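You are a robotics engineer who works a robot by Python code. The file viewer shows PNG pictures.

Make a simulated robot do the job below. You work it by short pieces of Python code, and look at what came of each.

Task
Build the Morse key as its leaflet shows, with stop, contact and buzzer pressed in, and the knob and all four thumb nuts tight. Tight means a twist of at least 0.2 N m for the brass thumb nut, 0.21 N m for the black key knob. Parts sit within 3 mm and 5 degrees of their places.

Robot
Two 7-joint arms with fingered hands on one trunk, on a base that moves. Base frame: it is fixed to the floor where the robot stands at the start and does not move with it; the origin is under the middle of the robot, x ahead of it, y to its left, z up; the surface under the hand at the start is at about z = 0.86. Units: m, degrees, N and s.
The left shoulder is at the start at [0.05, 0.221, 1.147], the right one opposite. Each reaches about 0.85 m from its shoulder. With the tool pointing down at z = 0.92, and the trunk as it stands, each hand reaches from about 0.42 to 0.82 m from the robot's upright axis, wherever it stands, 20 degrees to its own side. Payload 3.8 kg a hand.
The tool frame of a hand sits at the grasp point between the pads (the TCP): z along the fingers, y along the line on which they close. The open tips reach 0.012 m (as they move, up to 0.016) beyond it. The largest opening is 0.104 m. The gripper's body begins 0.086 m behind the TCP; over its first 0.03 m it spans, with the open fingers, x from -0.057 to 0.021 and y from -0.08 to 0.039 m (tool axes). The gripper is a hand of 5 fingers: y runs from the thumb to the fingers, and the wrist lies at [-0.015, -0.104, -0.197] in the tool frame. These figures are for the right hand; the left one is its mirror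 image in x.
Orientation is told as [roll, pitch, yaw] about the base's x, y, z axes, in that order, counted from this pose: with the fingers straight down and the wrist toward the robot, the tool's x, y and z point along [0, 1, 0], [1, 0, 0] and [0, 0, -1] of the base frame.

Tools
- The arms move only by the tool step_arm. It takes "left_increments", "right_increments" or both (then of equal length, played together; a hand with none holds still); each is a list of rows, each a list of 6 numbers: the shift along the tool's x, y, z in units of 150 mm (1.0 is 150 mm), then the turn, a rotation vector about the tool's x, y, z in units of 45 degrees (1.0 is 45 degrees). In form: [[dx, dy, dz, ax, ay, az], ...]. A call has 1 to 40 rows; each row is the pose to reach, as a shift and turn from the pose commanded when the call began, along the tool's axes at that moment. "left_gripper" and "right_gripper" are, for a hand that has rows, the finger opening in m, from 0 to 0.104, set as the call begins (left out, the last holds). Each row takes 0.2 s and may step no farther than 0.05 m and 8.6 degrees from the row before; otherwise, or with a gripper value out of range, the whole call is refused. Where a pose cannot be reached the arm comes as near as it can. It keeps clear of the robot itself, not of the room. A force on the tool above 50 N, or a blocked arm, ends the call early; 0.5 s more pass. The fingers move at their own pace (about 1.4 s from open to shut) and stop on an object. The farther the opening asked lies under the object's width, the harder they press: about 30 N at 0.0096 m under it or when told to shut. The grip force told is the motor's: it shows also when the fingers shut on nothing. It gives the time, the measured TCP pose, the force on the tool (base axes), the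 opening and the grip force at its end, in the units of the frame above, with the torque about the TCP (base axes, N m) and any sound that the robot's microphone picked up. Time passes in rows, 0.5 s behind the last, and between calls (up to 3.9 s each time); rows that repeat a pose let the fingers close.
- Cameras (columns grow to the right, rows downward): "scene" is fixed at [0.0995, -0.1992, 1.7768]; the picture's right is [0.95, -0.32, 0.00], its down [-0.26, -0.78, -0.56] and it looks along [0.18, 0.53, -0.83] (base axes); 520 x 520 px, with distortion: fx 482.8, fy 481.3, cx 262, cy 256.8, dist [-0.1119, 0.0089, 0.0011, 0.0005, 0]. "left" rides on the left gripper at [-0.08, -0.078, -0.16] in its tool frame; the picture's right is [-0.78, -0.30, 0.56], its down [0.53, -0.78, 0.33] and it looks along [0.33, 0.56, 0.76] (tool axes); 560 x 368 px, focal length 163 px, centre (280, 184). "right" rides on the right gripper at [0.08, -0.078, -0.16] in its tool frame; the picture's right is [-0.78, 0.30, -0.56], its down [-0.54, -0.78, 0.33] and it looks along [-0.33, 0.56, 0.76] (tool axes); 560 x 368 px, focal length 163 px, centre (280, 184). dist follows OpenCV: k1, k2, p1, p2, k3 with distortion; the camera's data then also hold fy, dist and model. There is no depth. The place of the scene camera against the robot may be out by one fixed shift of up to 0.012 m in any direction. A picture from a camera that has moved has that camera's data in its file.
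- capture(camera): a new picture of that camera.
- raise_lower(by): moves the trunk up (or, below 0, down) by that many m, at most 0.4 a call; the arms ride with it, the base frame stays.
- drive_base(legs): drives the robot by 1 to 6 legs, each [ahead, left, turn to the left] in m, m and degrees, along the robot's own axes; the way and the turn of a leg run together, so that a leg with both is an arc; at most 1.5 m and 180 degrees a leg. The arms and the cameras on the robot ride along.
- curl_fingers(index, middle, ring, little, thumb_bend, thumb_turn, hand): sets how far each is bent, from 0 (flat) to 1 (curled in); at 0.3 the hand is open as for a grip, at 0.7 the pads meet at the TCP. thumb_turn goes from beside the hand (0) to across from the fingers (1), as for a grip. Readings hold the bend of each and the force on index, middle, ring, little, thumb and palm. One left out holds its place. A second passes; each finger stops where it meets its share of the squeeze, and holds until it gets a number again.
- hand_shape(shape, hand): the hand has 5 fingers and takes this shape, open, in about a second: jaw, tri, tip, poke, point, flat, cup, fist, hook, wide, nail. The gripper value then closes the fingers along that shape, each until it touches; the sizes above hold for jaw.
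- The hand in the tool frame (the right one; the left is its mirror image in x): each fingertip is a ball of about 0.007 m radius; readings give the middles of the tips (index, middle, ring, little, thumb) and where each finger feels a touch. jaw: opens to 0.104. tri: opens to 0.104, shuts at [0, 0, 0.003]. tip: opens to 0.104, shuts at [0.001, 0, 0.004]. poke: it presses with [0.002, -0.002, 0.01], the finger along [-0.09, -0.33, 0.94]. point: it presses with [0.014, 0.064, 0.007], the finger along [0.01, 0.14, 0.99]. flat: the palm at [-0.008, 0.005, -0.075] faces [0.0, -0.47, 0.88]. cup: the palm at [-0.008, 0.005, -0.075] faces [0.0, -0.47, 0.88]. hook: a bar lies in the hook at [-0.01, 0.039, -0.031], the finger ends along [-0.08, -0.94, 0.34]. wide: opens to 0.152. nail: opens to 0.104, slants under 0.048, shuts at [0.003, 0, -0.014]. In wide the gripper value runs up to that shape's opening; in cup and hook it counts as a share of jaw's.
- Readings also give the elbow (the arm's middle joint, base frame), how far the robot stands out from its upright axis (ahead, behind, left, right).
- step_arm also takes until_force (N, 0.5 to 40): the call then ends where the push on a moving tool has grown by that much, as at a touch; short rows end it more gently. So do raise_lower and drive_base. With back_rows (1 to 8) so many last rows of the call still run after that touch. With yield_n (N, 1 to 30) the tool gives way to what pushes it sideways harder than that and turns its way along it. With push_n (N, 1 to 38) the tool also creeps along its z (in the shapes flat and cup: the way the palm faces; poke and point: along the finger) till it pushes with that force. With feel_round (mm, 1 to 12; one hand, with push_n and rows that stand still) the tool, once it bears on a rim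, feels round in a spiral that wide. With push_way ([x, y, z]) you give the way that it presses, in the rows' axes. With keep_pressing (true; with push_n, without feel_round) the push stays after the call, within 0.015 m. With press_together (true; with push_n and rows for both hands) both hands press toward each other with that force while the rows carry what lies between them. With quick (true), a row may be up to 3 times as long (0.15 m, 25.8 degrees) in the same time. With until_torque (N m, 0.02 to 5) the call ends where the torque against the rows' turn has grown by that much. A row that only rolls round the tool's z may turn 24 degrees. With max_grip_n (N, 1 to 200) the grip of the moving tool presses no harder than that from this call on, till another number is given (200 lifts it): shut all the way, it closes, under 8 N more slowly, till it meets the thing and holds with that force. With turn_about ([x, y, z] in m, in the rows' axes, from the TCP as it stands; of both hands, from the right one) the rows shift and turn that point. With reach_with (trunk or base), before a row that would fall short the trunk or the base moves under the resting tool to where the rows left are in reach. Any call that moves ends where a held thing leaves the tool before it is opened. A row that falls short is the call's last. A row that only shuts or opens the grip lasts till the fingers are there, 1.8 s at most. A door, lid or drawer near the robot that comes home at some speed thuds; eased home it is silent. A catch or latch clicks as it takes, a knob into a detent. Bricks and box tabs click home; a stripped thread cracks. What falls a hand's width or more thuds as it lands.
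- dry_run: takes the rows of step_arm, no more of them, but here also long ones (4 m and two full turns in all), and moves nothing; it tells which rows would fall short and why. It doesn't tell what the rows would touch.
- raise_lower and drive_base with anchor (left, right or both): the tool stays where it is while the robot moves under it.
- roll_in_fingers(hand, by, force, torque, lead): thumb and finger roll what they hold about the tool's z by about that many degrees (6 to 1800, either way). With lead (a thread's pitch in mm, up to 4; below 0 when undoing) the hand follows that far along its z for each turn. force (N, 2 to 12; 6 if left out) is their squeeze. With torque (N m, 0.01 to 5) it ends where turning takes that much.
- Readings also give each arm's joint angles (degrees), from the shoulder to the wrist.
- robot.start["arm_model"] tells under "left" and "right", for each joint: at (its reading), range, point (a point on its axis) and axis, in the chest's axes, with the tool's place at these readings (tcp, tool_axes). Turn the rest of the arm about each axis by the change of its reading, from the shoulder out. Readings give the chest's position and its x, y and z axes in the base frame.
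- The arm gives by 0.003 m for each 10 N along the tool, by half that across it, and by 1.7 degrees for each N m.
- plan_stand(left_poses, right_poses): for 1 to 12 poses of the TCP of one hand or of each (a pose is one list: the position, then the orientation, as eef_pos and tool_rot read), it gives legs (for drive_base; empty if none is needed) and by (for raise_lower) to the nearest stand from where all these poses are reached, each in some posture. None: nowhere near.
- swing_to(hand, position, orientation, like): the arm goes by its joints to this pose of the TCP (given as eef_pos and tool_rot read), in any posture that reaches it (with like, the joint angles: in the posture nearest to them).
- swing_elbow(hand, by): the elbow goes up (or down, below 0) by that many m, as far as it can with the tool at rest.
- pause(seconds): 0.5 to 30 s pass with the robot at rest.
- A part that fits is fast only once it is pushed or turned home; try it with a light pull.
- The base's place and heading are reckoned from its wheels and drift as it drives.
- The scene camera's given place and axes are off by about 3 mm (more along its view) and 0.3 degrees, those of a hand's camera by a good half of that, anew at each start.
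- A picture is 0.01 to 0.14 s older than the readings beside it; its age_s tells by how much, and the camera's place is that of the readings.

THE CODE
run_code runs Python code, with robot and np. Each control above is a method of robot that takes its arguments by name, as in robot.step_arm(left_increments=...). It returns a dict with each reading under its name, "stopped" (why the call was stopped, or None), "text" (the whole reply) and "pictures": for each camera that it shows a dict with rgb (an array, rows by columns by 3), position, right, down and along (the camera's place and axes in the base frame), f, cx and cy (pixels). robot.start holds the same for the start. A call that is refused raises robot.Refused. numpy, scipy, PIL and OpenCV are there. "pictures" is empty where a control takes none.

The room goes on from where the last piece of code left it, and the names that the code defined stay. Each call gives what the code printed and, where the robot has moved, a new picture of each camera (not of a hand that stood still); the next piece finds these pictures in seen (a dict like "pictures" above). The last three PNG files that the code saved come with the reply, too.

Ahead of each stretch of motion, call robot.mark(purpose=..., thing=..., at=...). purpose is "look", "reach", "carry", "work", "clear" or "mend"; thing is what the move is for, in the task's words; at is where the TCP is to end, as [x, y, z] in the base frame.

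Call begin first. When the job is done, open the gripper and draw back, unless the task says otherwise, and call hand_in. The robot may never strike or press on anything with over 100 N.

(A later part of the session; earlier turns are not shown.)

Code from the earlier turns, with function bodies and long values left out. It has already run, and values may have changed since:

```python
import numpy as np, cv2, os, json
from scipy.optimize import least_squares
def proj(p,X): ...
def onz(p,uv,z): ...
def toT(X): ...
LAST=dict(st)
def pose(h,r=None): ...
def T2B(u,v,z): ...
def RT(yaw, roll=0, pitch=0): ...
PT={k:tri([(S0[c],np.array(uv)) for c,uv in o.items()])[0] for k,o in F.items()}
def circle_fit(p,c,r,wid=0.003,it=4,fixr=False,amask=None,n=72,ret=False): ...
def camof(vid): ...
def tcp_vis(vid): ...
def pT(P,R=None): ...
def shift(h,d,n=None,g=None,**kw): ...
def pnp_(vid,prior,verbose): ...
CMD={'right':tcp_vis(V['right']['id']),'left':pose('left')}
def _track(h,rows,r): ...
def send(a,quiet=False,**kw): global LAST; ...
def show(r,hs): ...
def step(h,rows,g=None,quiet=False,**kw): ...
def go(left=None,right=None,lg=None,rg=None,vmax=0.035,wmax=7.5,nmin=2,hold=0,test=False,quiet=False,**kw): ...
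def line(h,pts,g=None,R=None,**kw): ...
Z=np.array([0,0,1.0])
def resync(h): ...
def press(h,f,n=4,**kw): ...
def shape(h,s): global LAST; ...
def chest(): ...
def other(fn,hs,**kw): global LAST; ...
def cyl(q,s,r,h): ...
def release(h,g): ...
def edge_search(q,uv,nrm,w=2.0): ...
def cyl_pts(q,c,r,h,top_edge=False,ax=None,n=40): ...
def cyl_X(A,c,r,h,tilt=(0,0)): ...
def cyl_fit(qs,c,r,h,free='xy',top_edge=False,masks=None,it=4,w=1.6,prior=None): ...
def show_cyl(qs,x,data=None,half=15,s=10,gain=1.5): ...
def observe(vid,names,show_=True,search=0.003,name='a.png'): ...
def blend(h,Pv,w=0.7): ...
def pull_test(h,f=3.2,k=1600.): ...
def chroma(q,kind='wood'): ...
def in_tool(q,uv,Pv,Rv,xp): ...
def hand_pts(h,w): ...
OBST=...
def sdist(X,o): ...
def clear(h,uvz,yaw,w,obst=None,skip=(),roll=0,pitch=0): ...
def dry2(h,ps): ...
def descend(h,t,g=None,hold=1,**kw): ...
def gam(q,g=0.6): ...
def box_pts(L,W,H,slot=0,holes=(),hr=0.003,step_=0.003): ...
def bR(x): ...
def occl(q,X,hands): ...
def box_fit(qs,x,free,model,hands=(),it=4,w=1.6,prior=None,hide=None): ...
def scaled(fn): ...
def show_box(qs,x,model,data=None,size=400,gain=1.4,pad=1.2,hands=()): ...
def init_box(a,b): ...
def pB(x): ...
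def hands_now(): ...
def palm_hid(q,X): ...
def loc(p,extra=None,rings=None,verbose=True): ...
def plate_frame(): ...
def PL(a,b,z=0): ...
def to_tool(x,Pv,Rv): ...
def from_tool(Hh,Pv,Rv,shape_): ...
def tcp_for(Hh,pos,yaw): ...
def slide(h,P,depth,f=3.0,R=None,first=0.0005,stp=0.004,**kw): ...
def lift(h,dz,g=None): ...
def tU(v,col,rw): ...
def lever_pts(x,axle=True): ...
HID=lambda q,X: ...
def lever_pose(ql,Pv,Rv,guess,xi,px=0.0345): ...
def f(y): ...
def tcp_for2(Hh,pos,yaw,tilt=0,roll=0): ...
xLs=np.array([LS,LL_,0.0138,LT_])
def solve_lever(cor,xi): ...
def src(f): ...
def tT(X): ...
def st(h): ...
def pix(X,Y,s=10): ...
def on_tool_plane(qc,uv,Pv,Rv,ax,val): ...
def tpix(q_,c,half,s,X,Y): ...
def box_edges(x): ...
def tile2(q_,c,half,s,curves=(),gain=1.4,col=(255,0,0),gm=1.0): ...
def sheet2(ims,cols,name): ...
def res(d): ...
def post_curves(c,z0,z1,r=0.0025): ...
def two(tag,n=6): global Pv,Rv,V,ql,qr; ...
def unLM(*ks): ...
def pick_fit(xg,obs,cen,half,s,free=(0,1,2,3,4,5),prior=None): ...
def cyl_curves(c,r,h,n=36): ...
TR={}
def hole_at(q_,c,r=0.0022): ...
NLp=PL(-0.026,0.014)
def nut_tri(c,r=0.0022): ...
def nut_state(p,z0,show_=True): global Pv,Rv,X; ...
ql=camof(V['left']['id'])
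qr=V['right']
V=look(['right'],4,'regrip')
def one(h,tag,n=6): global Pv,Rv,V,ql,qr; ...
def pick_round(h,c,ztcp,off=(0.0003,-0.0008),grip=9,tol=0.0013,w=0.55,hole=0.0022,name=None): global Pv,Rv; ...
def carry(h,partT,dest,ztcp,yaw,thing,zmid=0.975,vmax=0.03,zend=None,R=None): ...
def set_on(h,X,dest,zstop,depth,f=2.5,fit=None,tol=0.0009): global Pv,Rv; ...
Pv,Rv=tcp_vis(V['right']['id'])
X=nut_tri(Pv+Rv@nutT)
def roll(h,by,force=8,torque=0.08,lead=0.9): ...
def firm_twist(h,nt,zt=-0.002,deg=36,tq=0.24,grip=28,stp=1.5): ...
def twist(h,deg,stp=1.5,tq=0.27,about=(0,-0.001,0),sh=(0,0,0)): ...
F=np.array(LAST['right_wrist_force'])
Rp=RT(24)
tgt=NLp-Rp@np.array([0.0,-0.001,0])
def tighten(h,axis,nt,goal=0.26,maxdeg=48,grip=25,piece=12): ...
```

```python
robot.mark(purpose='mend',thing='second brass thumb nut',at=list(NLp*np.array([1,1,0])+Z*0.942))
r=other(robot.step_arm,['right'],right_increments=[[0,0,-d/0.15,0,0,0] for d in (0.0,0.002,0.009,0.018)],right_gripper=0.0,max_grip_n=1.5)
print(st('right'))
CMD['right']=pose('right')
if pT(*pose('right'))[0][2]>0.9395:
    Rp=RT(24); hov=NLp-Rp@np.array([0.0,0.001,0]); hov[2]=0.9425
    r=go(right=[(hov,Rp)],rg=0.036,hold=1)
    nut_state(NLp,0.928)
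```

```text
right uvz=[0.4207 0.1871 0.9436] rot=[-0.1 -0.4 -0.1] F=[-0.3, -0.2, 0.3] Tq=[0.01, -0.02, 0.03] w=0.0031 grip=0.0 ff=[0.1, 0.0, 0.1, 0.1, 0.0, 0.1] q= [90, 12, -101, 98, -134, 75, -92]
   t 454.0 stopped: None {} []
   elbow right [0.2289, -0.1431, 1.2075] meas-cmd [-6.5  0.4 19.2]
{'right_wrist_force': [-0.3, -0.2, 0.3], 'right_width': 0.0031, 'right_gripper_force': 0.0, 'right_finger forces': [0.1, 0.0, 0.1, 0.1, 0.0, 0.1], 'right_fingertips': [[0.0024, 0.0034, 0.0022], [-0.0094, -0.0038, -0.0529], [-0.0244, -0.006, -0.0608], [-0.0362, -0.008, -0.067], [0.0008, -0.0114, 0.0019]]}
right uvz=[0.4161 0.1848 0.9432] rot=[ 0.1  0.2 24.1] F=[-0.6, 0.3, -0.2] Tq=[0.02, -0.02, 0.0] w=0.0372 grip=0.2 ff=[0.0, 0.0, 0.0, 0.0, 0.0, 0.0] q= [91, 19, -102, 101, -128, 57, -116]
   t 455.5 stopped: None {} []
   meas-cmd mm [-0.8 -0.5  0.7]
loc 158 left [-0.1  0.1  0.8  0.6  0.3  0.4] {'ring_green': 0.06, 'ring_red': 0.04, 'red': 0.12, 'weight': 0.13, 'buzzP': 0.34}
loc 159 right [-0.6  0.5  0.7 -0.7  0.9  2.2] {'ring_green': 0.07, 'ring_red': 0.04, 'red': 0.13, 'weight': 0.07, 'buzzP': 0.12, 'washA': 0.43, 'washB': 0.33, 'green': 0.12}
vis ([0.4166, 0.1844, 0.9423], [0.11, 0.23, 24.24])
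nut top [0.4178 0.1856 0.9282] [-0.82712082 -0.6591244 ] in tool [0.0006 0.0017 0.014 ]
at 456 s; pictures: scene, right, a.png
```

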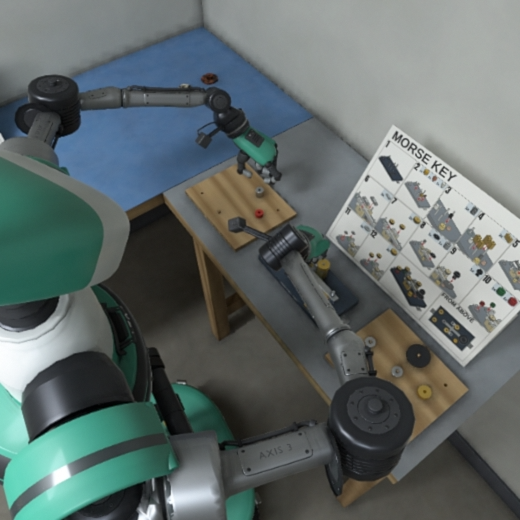

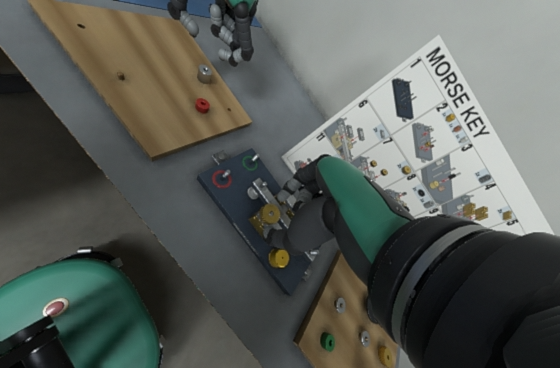

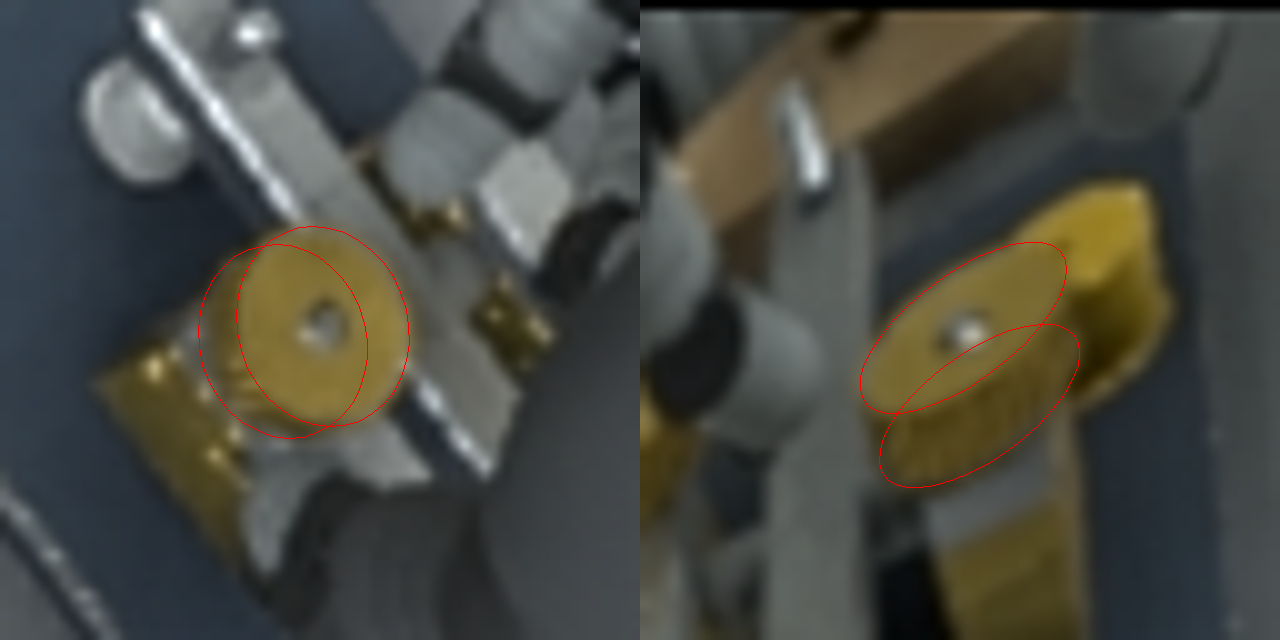

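```python
robot.mark(purpose='work',thing='second brass thumb nut',at=list(NLp*np.array([1,1,0])+Z*0.925))
Xn=X.copy()
blend('right',Pv,0.6)
tgt=NLp-CMD['right'][1]@np.array([0.0004,0.0008,0]); tgt[2]=0.9248
descend('right',tgt,hold=0)
one('right','regrip NL',4); nt=Rv.T@(Xn-Pv); print('nut in tool',np.round(nt,4))
want=np.array([0.0003,0.0008,-0.0032]); e=nt-want
if abs(e[0])>0.0011 or abs(e[1])>0.0015 or abs(e[2])>0.0012:
    CMD['right']=(Pv,CMD['right'][1]); line('right',[Pv+Rv@(0.75*e)])
    one('right','regrip NL',4); nt=Rv.T@(Xn-Pv); print('nut in tool',np.round(nt,4))
def tighten(h,axis,nt,goal=0.255,maxdeg=48,grip=29,piece=6,first=9):
    r=step(h,[[0]*6],g=0.0,max_grip_n=grip); print(st(h))
    Pm0,Rm0=pose(h); tot=0; out=[]
    bias=Pv-Pm0
    def state():
        Pm,Rm=pose(h); F=np.array(LAST[h+'_wrist_force']); d=(axis-Pm-bias)*np.array([1,1,0])
        return Pm,Rm,F,Rm.T@d,LAST[h+'_torque'][2]-np.cross(d,F)[2]
    while tot<maxdeg:
        Pm,Rm,F,rel,tq=state()
        if tq>=goal: break
        shx=float(np.clip(0.5*(rel[0]-0.0003),-0.0012,0.0012)) if abs(rel[0]-0.0003)>0.0015 else 0.0
        y0=pT(Pm,Rm)[1][2]; deg=first if tot==0 else piece
        n=int(round(deg/1.5)); s_=np.array([shx,0,0])/0.15
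        rows=[list(s_*min(1,(i+1)/2))+[0,0,1.5*(i+1)/45] for i in range(n)]
        r=robot.step_arm(**{h+'_increments':rows},turn_about=[0,float(nt[1]),0]); LAST.clear(); LAST.update({k:v for k,v in r.items() if k!='pictures'}); CMD[h]=pose(h)
        tot+=y0-pT(*pose(h))[1][2]
        Pm,Rm,F,rel,tq=state()
        ft=np.array(LAST[h+'_fingertips']); ff=LAST[h+'_finger forces']; tc=LAST.get(h+'_touch') or [None]*5
        print(round(tot,1),'tq',round(tq,3),'rel',np.round(rel[:2]*1000,1),'F',np.round(Rm.T@F,1),'ff',ff[0],ff[4],'tips',ft[0]*1000,ft[4]*1000,'touch',tc[0],tc[4],r['stopped'],r.get('sound'))
        out.append(tq)
        if min(ff[0],ff[4])<0.5*grip or abs(ft[4][0])>0.0065 or abs(ft[0][0])>0.007 or abs(rel[0])>0.004 or ft[4][2]<0.0008 or (tc[4] and tc[4][2]<0.0012) or r['stopped']: print('stop: grip going'); break
    return out
if abs(nt[0]-0.0003)<0.0016 and nt[1]>-0.0015 and -0.005<nt[2]<-0.0015:
    o=tighten('right',NLp,nt)
```

```text
right uvz=[0.416  0.1849 0.9246] rot=[ 0.1  0.5 24. ] F=[-0.2, -0.4, 0.0] Tq=[0.01, -0.01, 0.0] w=0.0369 grip=0.1 ff=[0.1, 0.0, 0.1, 0.1, 0.0, 0.0] q= [89, 18, -103, 100, -130, 56, -115]
   t 456.4 stopped: None {} []
   meas-cmd mm [-1.2 -0.1 -0.2]
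loc 160 right [-1.2 -0.9 -0.7 -0.5  0.3  1.3] {'ring_green': 0.33, 'ring_red': 0.09, 'red': 0.1, 'weight': 0.13, 'washA': 0.56, 'green': 0.34}
vis ([0.416, 0.1847, 0.9242], [0.23, 0.42, 23.98])
nut in tool [ 0.0001  0.002  -0.004 ]
right uvz=[0.4164 0.1841 0.9239] rot=[ 0.2  0.2 24. ] F=[1.6, -2.0, -0.2] Tq=[-0.01, -0.04, 0.0] w=0.0187 grip=24.6 ff=[26.0, 0.0, 0.0, 0.0, 25.3, 0.1] q= [89, 18, -103, 100, -131, 56, -115]
   t 458.1 stopped: None {'left_mean force': [0.05, -0.1, 0.15], 'right_mean force': [0.73, -0.45, 0.16], 'right_touch': [[0.0014, 0.0142, 0.0038], None, None, None, [0.0007, -0.011, 0.002]]} []
   meas-cmd mm [-0.8 -0.9 -0.9]
{'right_wrist_force': [1.6, -2.0, -0.2], 'right_width': 0.0187, 'right_gripper_force': 24.6, 'right_finger forces': [26.0, 0.0, 0.0, 0.0, 25.3, 0.1], 'right_fingertips': [[-0.0002, 0.0182, 0.0038], [-0.0101, -0.004, -0.0532], [-0.0246, -0.007, -0.0612], [-0.0362, -0.0085, -0.0666], [-0.0004, -0.0161, 0.0018]], 'right_touch': [[0.0014, 0.0142, 0.0038], None, None, None, [0.0007, -0.011, 0.002]]}
8.9 tq 0.121 rel [0.8 1.7] F [-1.  -0.8  0.2] ff 25.8 27.5 tips [ 0.  16.8  4. ] [ -4.1 -16.2   1.5] touch [-0.0003, 0.013, 0.0044] [-0.001, -0.0124, 0.0024] None None
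14.6 tq 0.111 rel [-0.5  1. ] F [ 0.2 -1.4  1.7] ff 26.1 27.3 tips [ 0.  16.8  4. ] [ -2.  -16.4   3. ] touch [-0.0003, 0.013, 0.0042] [-0.0011, -0.0121, 0.0029] None None
20.4 tq 0.182 rel [-0.5  1. ] F [-1.6 -0.9 -0.1] ff 27.0 27.9 tips [ 1.9 16.8  3.7] [ -3.4 -16.5   2. ] touch [0.0011, 0.0134, 0.0031] [-0.0022, -0.0123, 0.0022] None None
26.5 tq 0.309 rel [-0.6  1.3] F [-0.1  1.6 -0.3] ff 30.3 29.3 tips [ 0.1 16.8  3.9] [ -1.4 -15.8   1.8] touch [0.0005, 0.0145, 0.0036] [-0.0011, -0.0119, 0.0017] None None
at 464 s; pictures: scene, right
```

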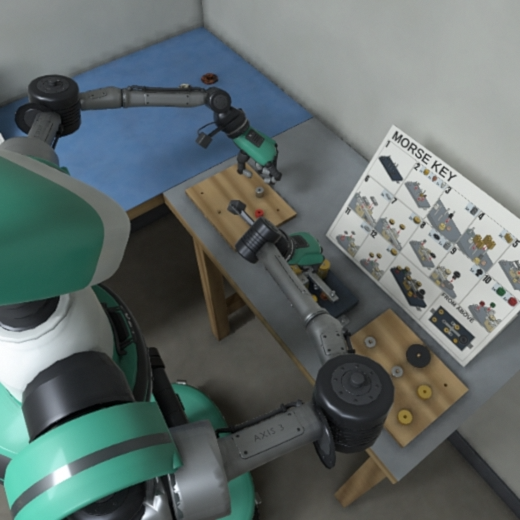

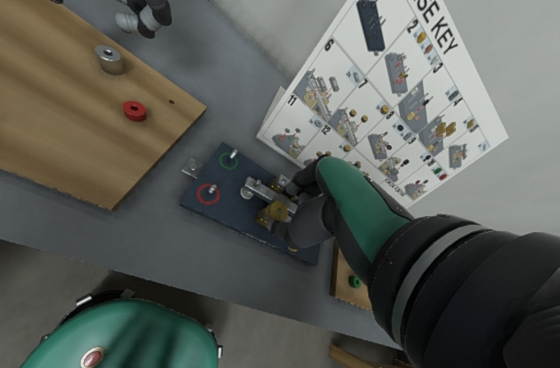

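```python
OBST['nutNL']=('c',0.4178,0.1857,0.013,0.914,0.9282)
cD=tT(PT['disc']); ST=PL(0,-0.0755); PIN=PL(0,0.051); cS=tT(ST)
for yaw in (-40,-25,-10,10,25): 
    print(yaw,clear('right',(cD[0],cD[1],0.888),yaw,0.06,obst=TR,skip=('disc',)), clear('right',(cS[0],cS[1],0.912),yaw,0.058,obst=OBST,skip=('stud',)))
CMD['right']=pose('right')
for yaw in (-25,20):
    print(dry2('right',[(T2B(0.418,0.185,0.96),RT(-2)),(T2B(cD[0],cD[1],0.92),RT(yaw)),(T2B(cD[0],cD[1],0.888),RT(yaw)),(T2B(cS[0],cS[1],0.96),RT(0)),(T2B(cS[0],cS[1],0.912),RT(0))]))
```

```text
-40 [(16.6, 'washB', 'thumb'), (42.4, 'nutC', 'ring'), (42.5, 'washA', 'thumb')] [(5.9, 'buzzer', 'thumb'), (12.7, 'lever', 'thumb'), (18.6, 'contact', 'thumb')]
-25 [(7.6, 'washB', 'thumb'), (44.1, 'nutC', 'ring'), (48.3, 'washA', 'thumb')] [(5.9, 'buzzer', 'thumb'), (17.7, 'lever', 'thumb'), (22.6, 'contact', 'thumb')]
-10 [(1.4, 'washB', 'thumb'), (45.7, 'nutC', 'thumb'), (51.5, 'knob', 'thumb')] [(6.9, 'buzzer', 'thumb'), (20.6, 'lever', 'thumb'), (26.8, 'contact', 'thumb')]
10 [(2.6, 'washB', 'thumb'), (32.5, 'nutC', 'thumb'), (48.1, 'knob', 'thumb')] [(14.6, 'buzzer', 'thumb'), (20.6, 'lever', 'thumb'), (26.6, 'contact', 'index')]
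25 [(9.9, 'washB', 'thumb'), (23.5, 'nutC', 'thumb'), (50.5, 'knob', 'thumb')] [(17.8, 'lever', 'thumb'), (22.3, 'buzzer', 'thumb'), (22.4, 'contact', 'index')]
['every row is in reach']
['every row is in reach']
at 464 s; pictures: scene
```

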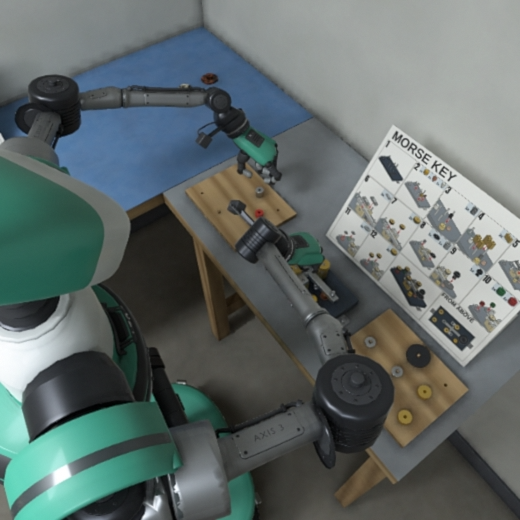

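```python
robot.mark(purpose='clear',thing='second brass thumb nut',at=list(CMD['right'][0]+Z*0.03))
release('right',0.036)
CMD['right']=pose('right'); c=tT(CMD['right'][0]); y0=pT(*CMD['right'])[1][2]
lift('right',0.022)
robot.mark(purpose='reach',thing='disc',at=list(T2B(cD[0],cD[1],0.888)))
wp=[(T2B(c[0]+0.003,c[1]-0.01,0.972),RT(y0+2)),(T2B(cD[0]-0.005,cD[1]+0.015,0.968),RT(23)),(T2B(cD[0],cD[1],0.911),RT(25))]
go(right=wp,test=True)
r=go(right=wp,rg=0.06,vmax=0.04,hold=1)
one('right','over disc')
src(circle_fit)
cf=circle_fit(qr,PT['disc'],0.025,wid=0.003); print(cf, tT(PT['disc']))
sheet2([tile2(qr,PT['disc'],48,7,cyl_curves(PT['disc'],0.025,0.004),gm=0.7)],1,'a.png'); print(st('right'))
```

```text
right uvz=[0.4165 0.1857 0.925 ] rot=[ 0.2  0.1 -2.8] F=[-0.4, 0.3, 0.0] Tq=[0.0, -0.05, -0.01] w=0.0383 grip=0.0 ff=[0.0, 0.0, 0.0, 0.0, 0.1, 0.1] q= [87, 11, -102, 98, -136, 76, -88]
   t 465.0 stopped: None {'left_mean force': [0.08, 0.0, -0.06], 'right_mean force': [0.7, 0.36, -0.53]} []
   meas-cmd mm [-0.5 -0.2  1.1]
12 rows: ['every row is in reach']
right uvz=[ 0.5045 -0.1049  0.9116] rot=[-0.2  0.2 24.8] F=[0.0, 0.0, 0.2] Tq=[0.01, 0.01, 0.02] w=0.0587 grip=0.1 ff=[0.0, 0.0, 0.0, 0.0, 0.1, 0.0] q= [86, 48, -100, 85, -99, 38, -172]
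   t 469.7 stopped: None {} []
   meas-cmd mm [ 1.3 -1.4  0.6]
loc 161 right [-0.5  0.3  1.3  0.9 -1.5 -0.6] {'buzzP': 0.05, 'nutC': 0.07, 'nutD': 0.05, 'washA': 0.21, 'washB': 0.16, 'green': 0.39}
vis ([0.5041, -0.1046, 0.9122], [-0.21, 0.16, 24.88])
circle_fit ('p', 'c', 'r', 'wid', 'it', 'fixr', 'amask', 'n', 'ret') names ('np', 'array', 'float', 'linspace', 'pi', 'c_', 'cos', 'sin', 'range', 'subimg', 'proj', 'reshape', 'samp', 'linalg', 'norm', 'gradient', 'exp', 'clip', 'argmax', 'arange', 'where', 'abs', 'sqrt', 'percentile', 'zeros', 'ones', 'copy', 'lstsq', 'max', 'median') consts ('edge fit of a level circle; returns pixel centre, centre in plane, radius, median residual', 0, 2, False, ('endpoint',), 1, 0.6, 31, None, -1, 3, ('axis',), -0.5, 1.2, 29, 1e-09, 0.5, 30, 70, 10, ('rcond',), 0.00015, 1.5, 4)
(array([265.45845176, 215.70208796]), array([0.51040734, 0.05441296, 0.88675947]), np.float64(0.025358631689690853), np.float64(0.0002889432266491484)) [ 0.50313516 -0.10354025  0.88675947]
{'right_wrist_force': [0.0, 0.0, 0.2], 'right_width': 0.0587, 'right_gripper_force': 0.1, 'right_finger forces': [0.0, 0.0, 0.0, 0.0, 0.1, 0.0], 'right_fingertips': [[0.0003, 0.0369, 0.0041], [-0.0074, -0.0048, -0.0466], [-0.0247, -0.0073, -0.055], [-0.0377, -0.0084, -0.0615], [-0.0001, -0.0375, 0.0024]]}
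at 470 s; pictures: scene, right, a.png
```

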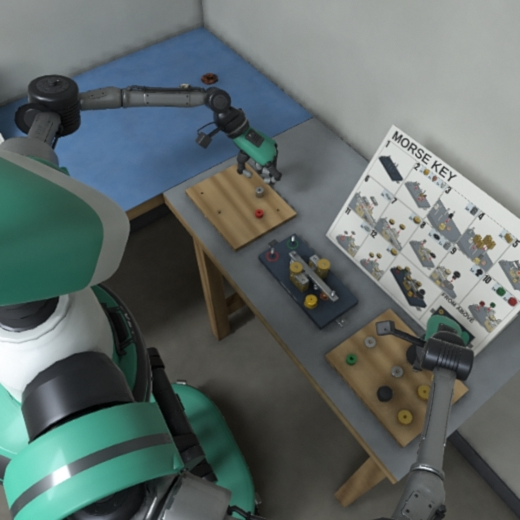

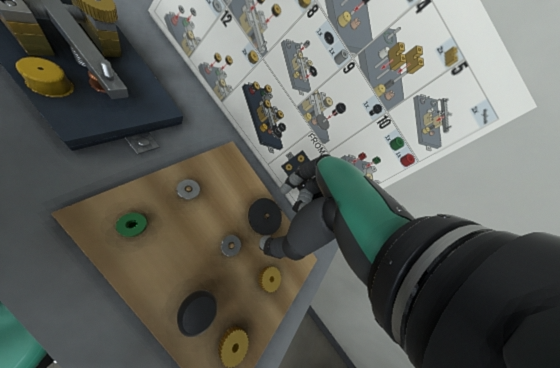

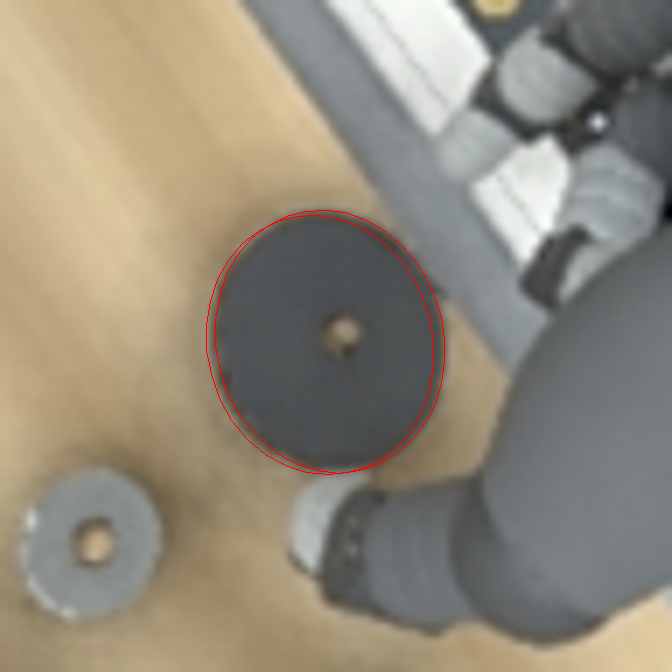

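```python
print(dry2('right',[(T2B(cD[0],cD[1],0.8875),CMD['right'][1])]))
discT,cc=pick_round('right',PT['disc'].copy(),0.8876,off=(0.0001,-0.0005),grip=6,tol=0.001,hole=None,name='disc')
o=cyl_fit([qr],PT['disc'],0.025,0.004,free='xy',w=1.3); print(tT(o[0][:3]), Rv.T@(o[0][:3]-Pv))
sheet2([tile2(qr,PT['disc'],40,9,cyl_curves(o[0][:3],0.025,0.004),gm=0.7)],1,'a.png')
```

```text
['every row is in reach']
right uvz=[ 0.5017 -0.1029  0.8872] rot=[-0.2  0.3 24.8] F=[-0.3, 0.4, -0.4] Tq=[-0.03, 0.0, 0.02] w=0.0587 grip=0.1 ff=[0.1, 0.1, 0.1, 0.1, 0.0, 0.0] q= [84, 47, -101, 84, -100, 35, -171]
   t 470.9 stopped: None {} []
   meas-cmd mm [-2.   0.5 -0.4]
loc 162 right [-0.6 -0.4  0.2 -1.3  0.4 -0.6] {'buzzP': 0.02, 'nutC': 0.17, 'washA': 0.11, 'washB': 0.13, 'green': 0.3}
vis ([0.502, -0.1031, 0.8868], [-0.15, 0.23, 24.9])
in tool [-0.0009  0.0009 -0.    ]
right uvz=[ 0.502  -0.103   0.8873] rot=[-0.2  0.3 24.8] F=[0.4, -0.6, -0.7] Tq=[0.0, 0.0, 0.01] w=0.0460 grip=5.3 ff=[4.3, 0.0, 0.0, 0.1, 4.1, 0.1] q= [84, 47, -101, 84, -101, 35, -171]
   t 472.0 stopped: None {'left_mean force': [0.28, -0.21, -0.03], 'right_mean force': [0.02, 0.13, -0.11], 'right_touch': [[-0.0007, 0.024, 0.0036], None, None, None, [0.0011, -0.0246, 0.003]]} []
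   meas-cmd mm [-1.7  0.4 -0.3]
{'right_wrist_force': [0.4, -0.6, -0.7], 'right_width': 0.046, 'right_gripper_force': 5.3, 'right_finger forces': [4.3, 0.0, 0.0, 0.1, 4.1, 0.1], 'right_fingertips': [[0.0009, 0.0291, 0.0045], [-0.0088, -0.0025, -0.0496], [-0.0253, -0.007, -0.0566], [-0.0354, -0.0085, -0.0643], [0.0004, -0.0314, 0.0027]], 'right_touch': [[-0.0007, 0.024, 0.0036], None, None, None, [0.0011, -0.0246, 0.003]]}
loc 163 right [-0.4 -0.4  0.3 -1.4  0.1 -0.4] {'buzzP': 0.02, 'nutC': 0.11, 'washA': 0.06, 'washB': 0.08, 'green': 0.08}
vis ([0.5023, -0.1033, 0.8869], [-0.15, 0.22, 24.87])
in tool [-0.0006  0.0006  0.0001]
[ 0.50317499 -0.10441826  0.88675947] [-0.00138751  0.00030513  0.00015064]
at 472 s; pictures: scene, right, a.png
```

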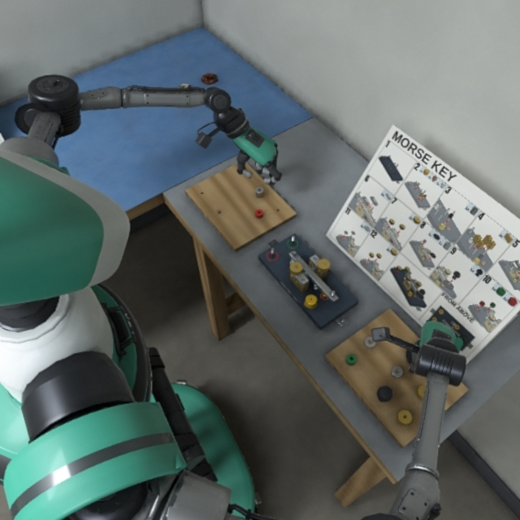

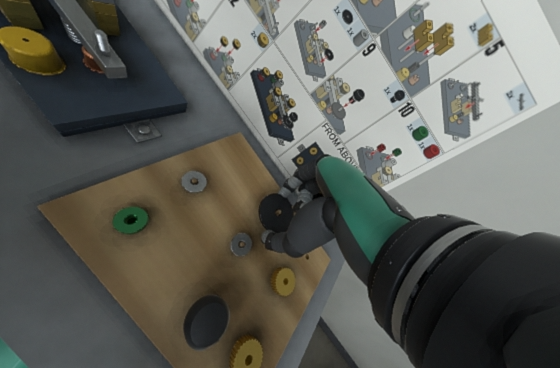

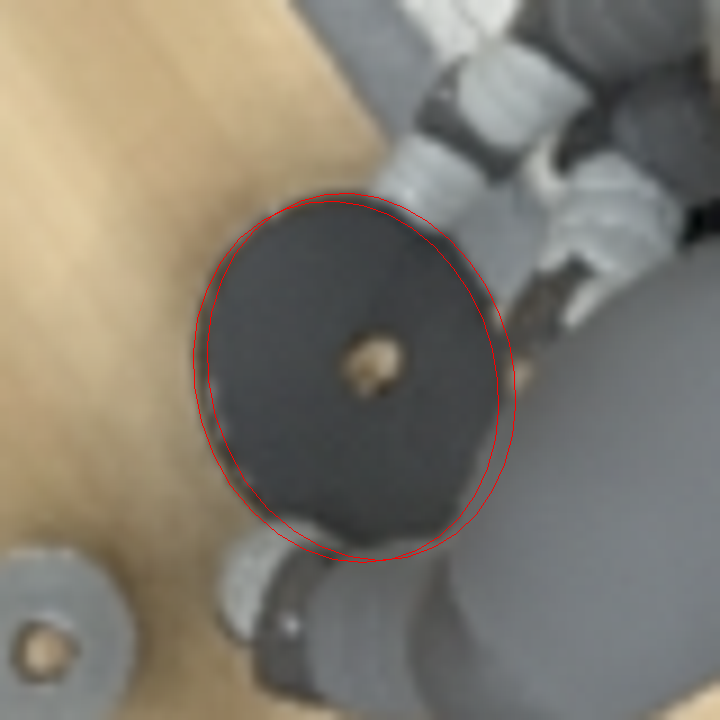

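```python
discT=np.array([-0.0008,0.0002,0.0001]); Pv_d,Rv_d=Pv.copy(),Rv.copy()
print(xLs)
pcs=post_curves(ST,0.9077,0.926)
ims=[tile2(camof(i),ST*np.array([1,1,0])+Z*0.916,22,9,pcs,gain=1.5) for i in (125,126,128,161,146,158)]
sheet2(ims,3,'a.png')
pcs2=post_curves(PIN,0.9077,0.921)
ims=[tile2(camof(i),PIN*np.array([1,1,0])+Z*0.914,16,12,pcs2,gain=1.5) for i in (158,159,144,114,140,132)]
sheet2(ims,3,'b.png')
```

```text
[0.0605 0.0885 0.0138 0.011 ]
at 472 s; pictures: a.png, b.png
```

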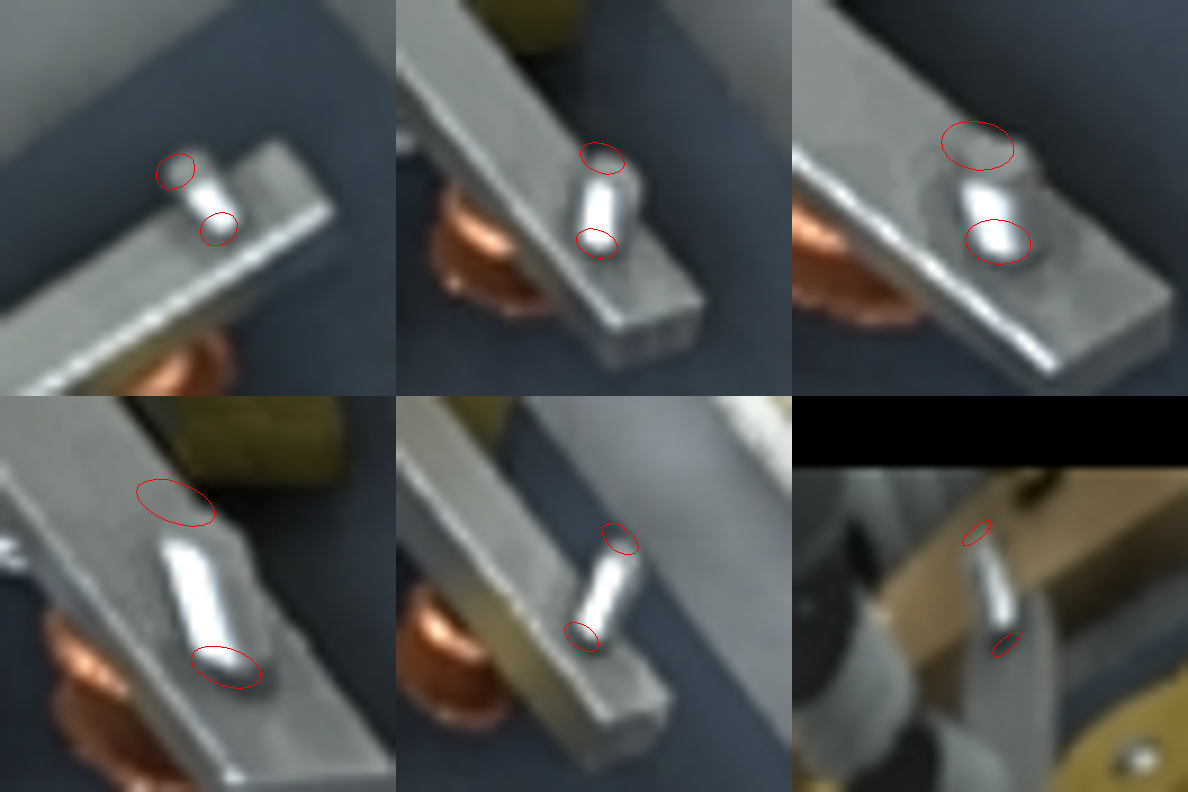

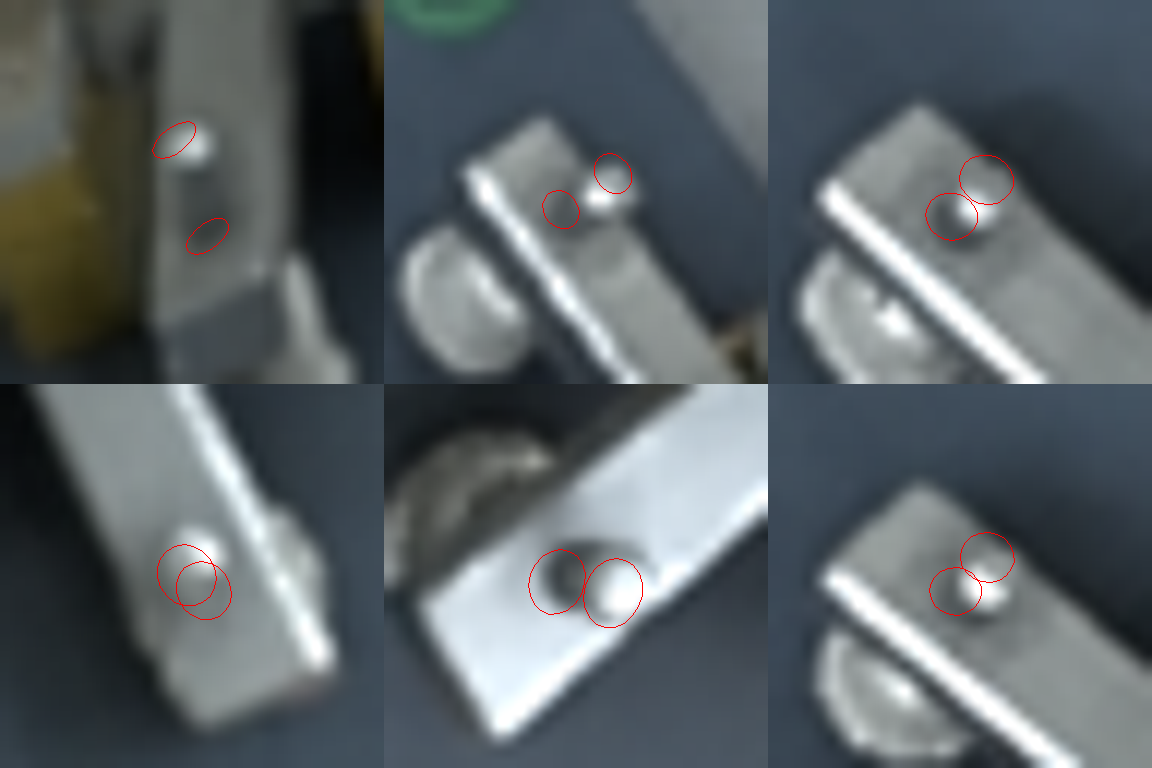

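```python
def tri_picks(cen,half,s,picks):
    ob=[(camof(i),tpix(camof(i),cen,half,s,*XY)) for i,XY in picks]
    def res(x): return np.concatenate([np.ravel(proj(q_,x))-uv for q_,uv in ob])
    s_=least_squares(res,cen,x_scale=1e-3,loss='soft_l1',f_scale=0.5); print(np.round(tT(s_.x),4),np.round(s_.fun,1)); return s_.x
cs=ST*np.array([1,1,0])+Z*0.916; cp=PIN*np.array([1,1,0])+Z*0.914
Stop_=tri_picks(cs,22,9,[(125,(187,170)),(126,(216,175)),(128,(203,158)),(161,(198,139)),(146,(228,162)),(158,(183,144))])
Sbase=tri_picks(cs,22,9,[(125,(222,226)),(126,(207,240)),(128,(213,243)),(161,(232,276)),(146,(194,242)),(158,(211,236))])
Ptop=tri_picks(cp,16,12,[(158,(187,143)),(159,(226,188)),(144,(217,198)),(114,(190,171)),(140,(236,201)),(132,(219,194))])
Pbase=tri_picks(cp,16,12,[(158,(200,232)),(159,(182,220)),(144,(190,226)),(114,(200,194)),(140,(186,191)),(132,(192,216))])
```

```text
[0.4442 0.095  0.9242] [-0.1 -0.1 -0.1 -0.1  0.3  0.6 -0.1 -0.3  0.  -0.2  0.3  0.3]
[0.4437 0.0952 0.9088] [ 0.1 -0.5 -0.1  0.5  0.2  0.1 -0.1 -0.6 -0.2 -0.1  0.1  0.4]
[0.4432 0.2213 0.9191] [-0.1  0.  -0.2  0.3  0.1  0.1 -0.1  0.4  0.2  0.2  0.1 -0.1]
[0.4437 0.2216 0.9075] [ 0.8 -0.1 -0.1 -0.2  0.  -0.  -0.   0.  -0.1 -0.1  0.2 -0. ]
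at 472 s; pictures: none, as the robot has not moved
```

```python
ST=T2B(0.4439,0.0951,0.9085); PIN=T2B(0.4435,0.2215,0.9075)
OBST['stud']=('c',0.4439,0.0951,0.003,0.9,0.925); OBST['pin']=('c',0.4435,0.2215,0.003,0.9,0.92)
CMD['right']=(Pv,pose('right')[1])
r=carry('right',discT,ST,0.934,20,'disc',zmid=0.958,vmax=0.026,zend=0.9125)
two('disc over stud')
Pv,Rv=tcp_vis(V['right']['id']); print('vis',pT(Pv,Rv))
c=Pv+Rv@discT
pc=post_curves(ST,0.9085,0.9245)
sheet2([tile2(qr,c,36,9,cyl_curves(c,0.025,0.004)+pc,gm=0.7),tile2(ql,c,36,9,cyl_curves(c,0.025,0.004)+pc,gm=0.7),tile2(qr,c,36,9,gm=0.7),tile2(ql,c,36,9,gm=0.7)],2,'a.png')
```

```text
right uvz=[0.4422 0.0956 0.9351] rot=[ 0.2  0.  20.1] F=[0.2, -0.8, -1.2] Tq=[0.02, 0.0, -0.01] w=0.0446 grip=6.2 ff=[5.3, 0.0, 0.1, 0.0, 5.3, 0.0] q= [89, 32, -101, 103, -128, 54, -122]
   t 475.1 stopped: None {'right_touch': [[-0.0013, 0.0238, 0.0043], None, None, None, [-0.0002, -0.0247, 0.003]]} []
   meas-cmd mm [-1.2 -0.2  1.1]
{'right_wrist_force': [0.2, -0.8, -1.2], 'right_width': 0.0446, 'right_gripper_force': 6.2, 'right_finger forces': [5.3, 0.0, 0.1, 0.0, 5.3, 0.0], 'right_fingertips': [[0.0009, 0.0291, 0.0045], [-0.0074, -0.0015, -0.0593], [-0.025, -0.0047, -0.0646], [-0.037, -0.0068, -0.0707], [0.0004, -0.0314, 0.0027]], 'right_touch': [[-0.0013, 0.0238, 0.0043], None, None, None, [-0.0002, -0.0247, 0.003]]}
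loc 164 left [ 0.6 -0.   0.  -0.1  0.   0.8] {'ring_green': 0.01, 'ring_red': 0.03, 'red': 0.18, 'weight': 0.09, 'buzzP': 0.13}
loc 165 right [-0.4 -0.5  1.5 -0.1 -1.4  0.3] {'ring_green': 0.05, 'ring_red': 0.07, 'red': 0.22, 'buzzP': 0.27, 'nutC': 0.26, 'washA': 0.1, 'washB': 0.16, 'green': 0.12}
vis ([0.4424, 0.0963, 0.9344], [0.2, -0.07, 20.24])
at 475 s; pictures: scene, right, a.png
```

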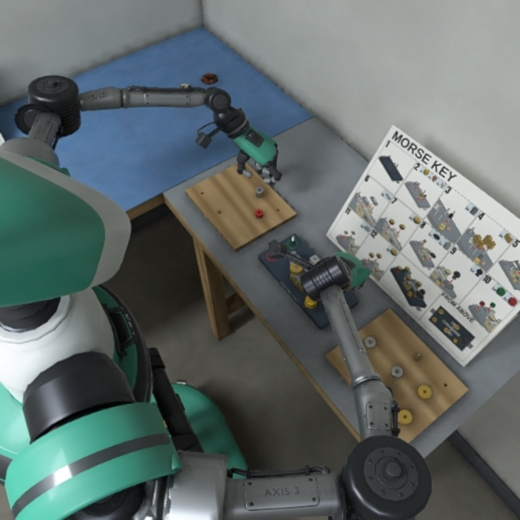

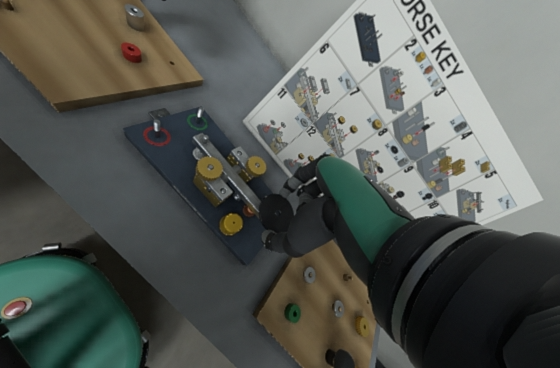

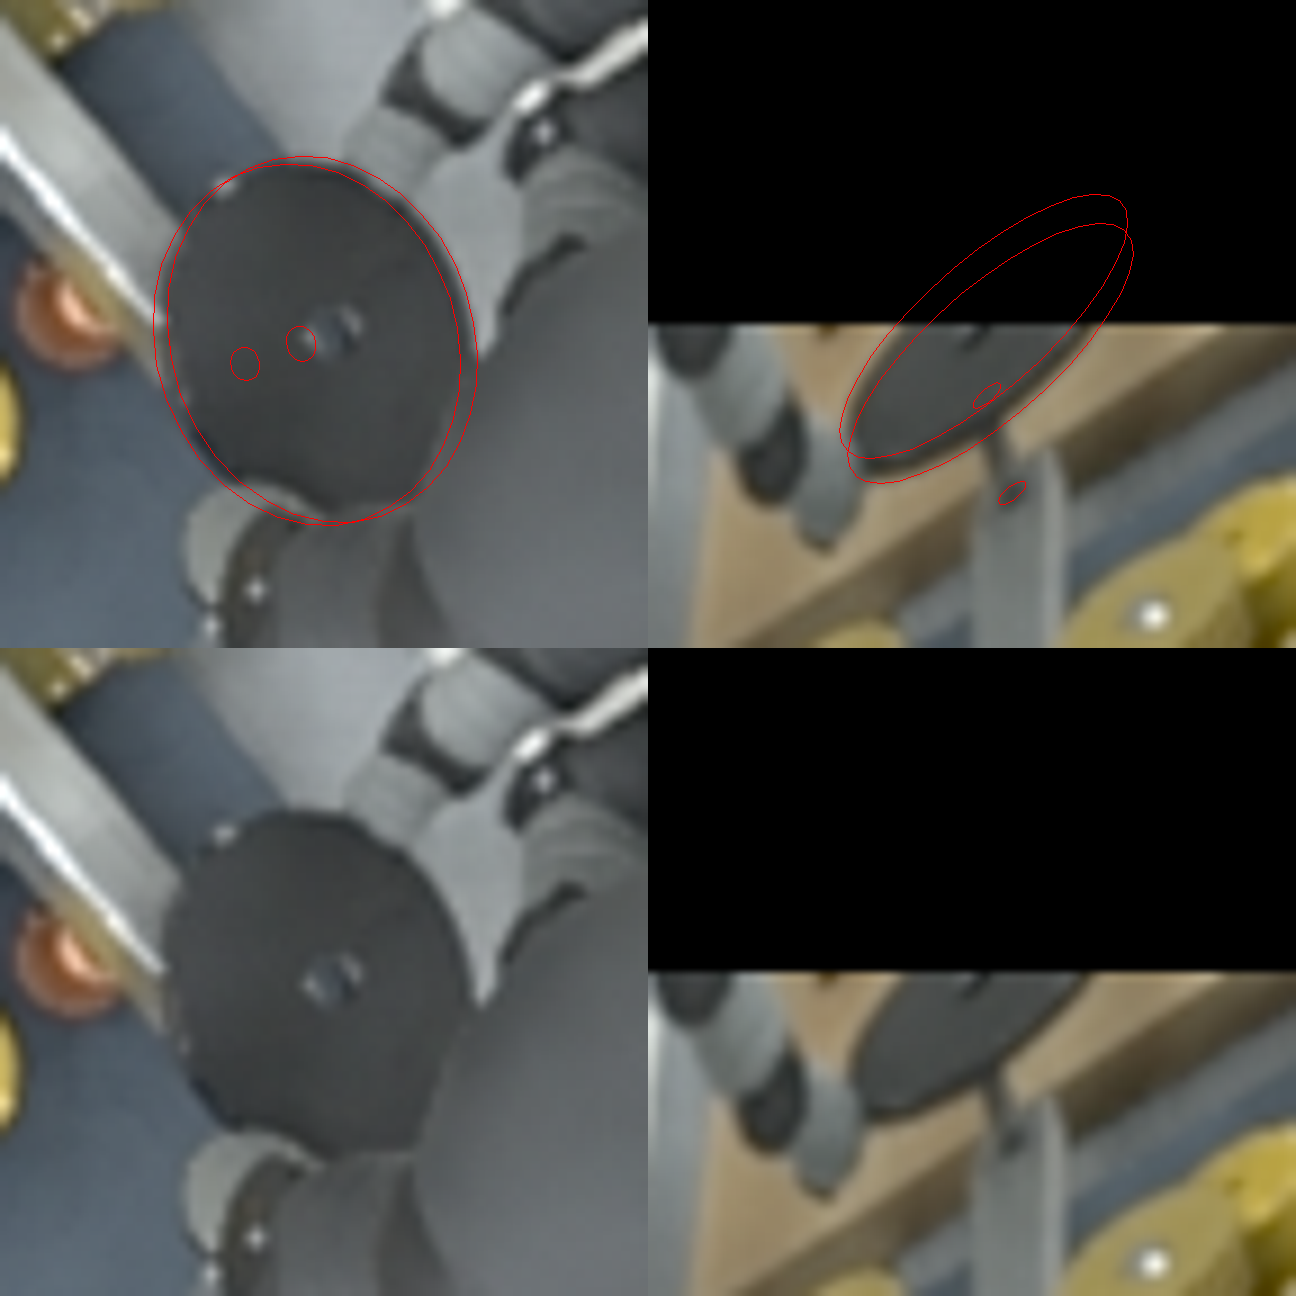

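```python
o=cyl_fit([gam(qr),gam(ql)],c-Z*0.001,0.0245,0.003,free='xyzrh',w=1.3); print(tT(o[0][:3]),o[0][3:5],Rv.T@(o[0][:3]-Pv))
uvh=tpix(qr,c,36,9,333,332); Xh=np.ravel(onz(qr,uvh,o[0][2])); print('hole',tT(Xh), 'stud',tT(ST))
X=0.5*(o[0][:3]+Xh)
```

```text
[0.44245742 0.09634    0.93500555] [0.0236953  0.00428804] [ 0.00002064  0.00002613 -0.00064671]
hole [0.44252011 0.09572909 0.93500555] stud [0.4439 0.0951 0.9085]
at 475 s; pictures: none, as the robot has not moved
```

```python
X=T2B(0.4428,0.0957,0.9343)
r,discT=set_on('right',X,ST,0.9343,0.026,f=1.6)
two('disc on stud')
Pv,Rv=tcp_vis(V['right']['id']); print('vis',pT(Pv,Rv))
c=Pv+Rv@discT; print(tT(c))
sheet2([tile2(qr,c,36,9,cyl_curves(c,0.024,0.004)+pc,gm=0.7),tile2(ql,c,36,9,cyl_curves(c,0.024,0.004)+pc,gm=0.7),tile2(qr,c,36,9,gm=0.7),tile2(ql,c,36,9,gm=0.7)],2,'a.png')
```

```text
right uvz=[0.4444 0.0943 0.9141] rot=[ 0.2  0.  20.1] F=[-0.3, 0.6, 0.5] Tq=[-0.01, -0.02, -0.02] w=0.0447 grip=5.8 ff=[5.6, 0.0, 0.0, 0.1, 4.9, 0.1] q= [87, 31, -102, 102, -131, 52, -122]
   t 477.6 stopped: stopped in row 10 (right hand): the force on the tool changed by as much as was asked; the commanded pose now lies on the row's line, as far along as the tool got {'right_touch': [[0.0011, 0.0234, 0.0034], None, None, None, [0.0013, -0.025, 0.0028]]} []
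   meas-cmd mm [ 1.  -1.5  0. ]
{'right_wrist_force': [-0.3, 0.6, 0.5], 'right_width': 0.0447, 'right_gripper_force': 5.8, 'right_finger forces': [5.6, 0.0, 0.0, 0.1, 4.9, 0.1], 'right_fingertips': [[0.0009, 0.0291, 0.0045], [-0.0074, -0.0015, -0.0593], [-0.025, -0.0047, -0.0646], [-0.037, -0.0068, -0.0707], [0.0004, -0.0314, 0.0027]], 'right_touch': [[0.0011, 0.0234, 0.0034], None, None, None, [0.0013, -0.025, 0.0028]]}
loc 166 left [ 0.7 -0.1  0.2 -0.1 -0.   0.7] {'ring_green': 0.06, 'ring_red': 0.03, 'red': 0.17, 'weight': 0.12}
loc 167 right [-0.4 -0.9  0.7 -0.2 -1.1  0.1] {'ring_green': 0.03, 'ring_red': 0.06, 'red': 0.62, 'buzzP': 0.1, 'washA': 0.04, 'washB': 0.24, 'green': 0.07}
vis ([0.444, 0.0948, 0.9136], [0.2, -0.1, 20.25])
[0.44437325 0.09420132 0.91354657]
at 478 s; pictures: scene, right, a.png
```

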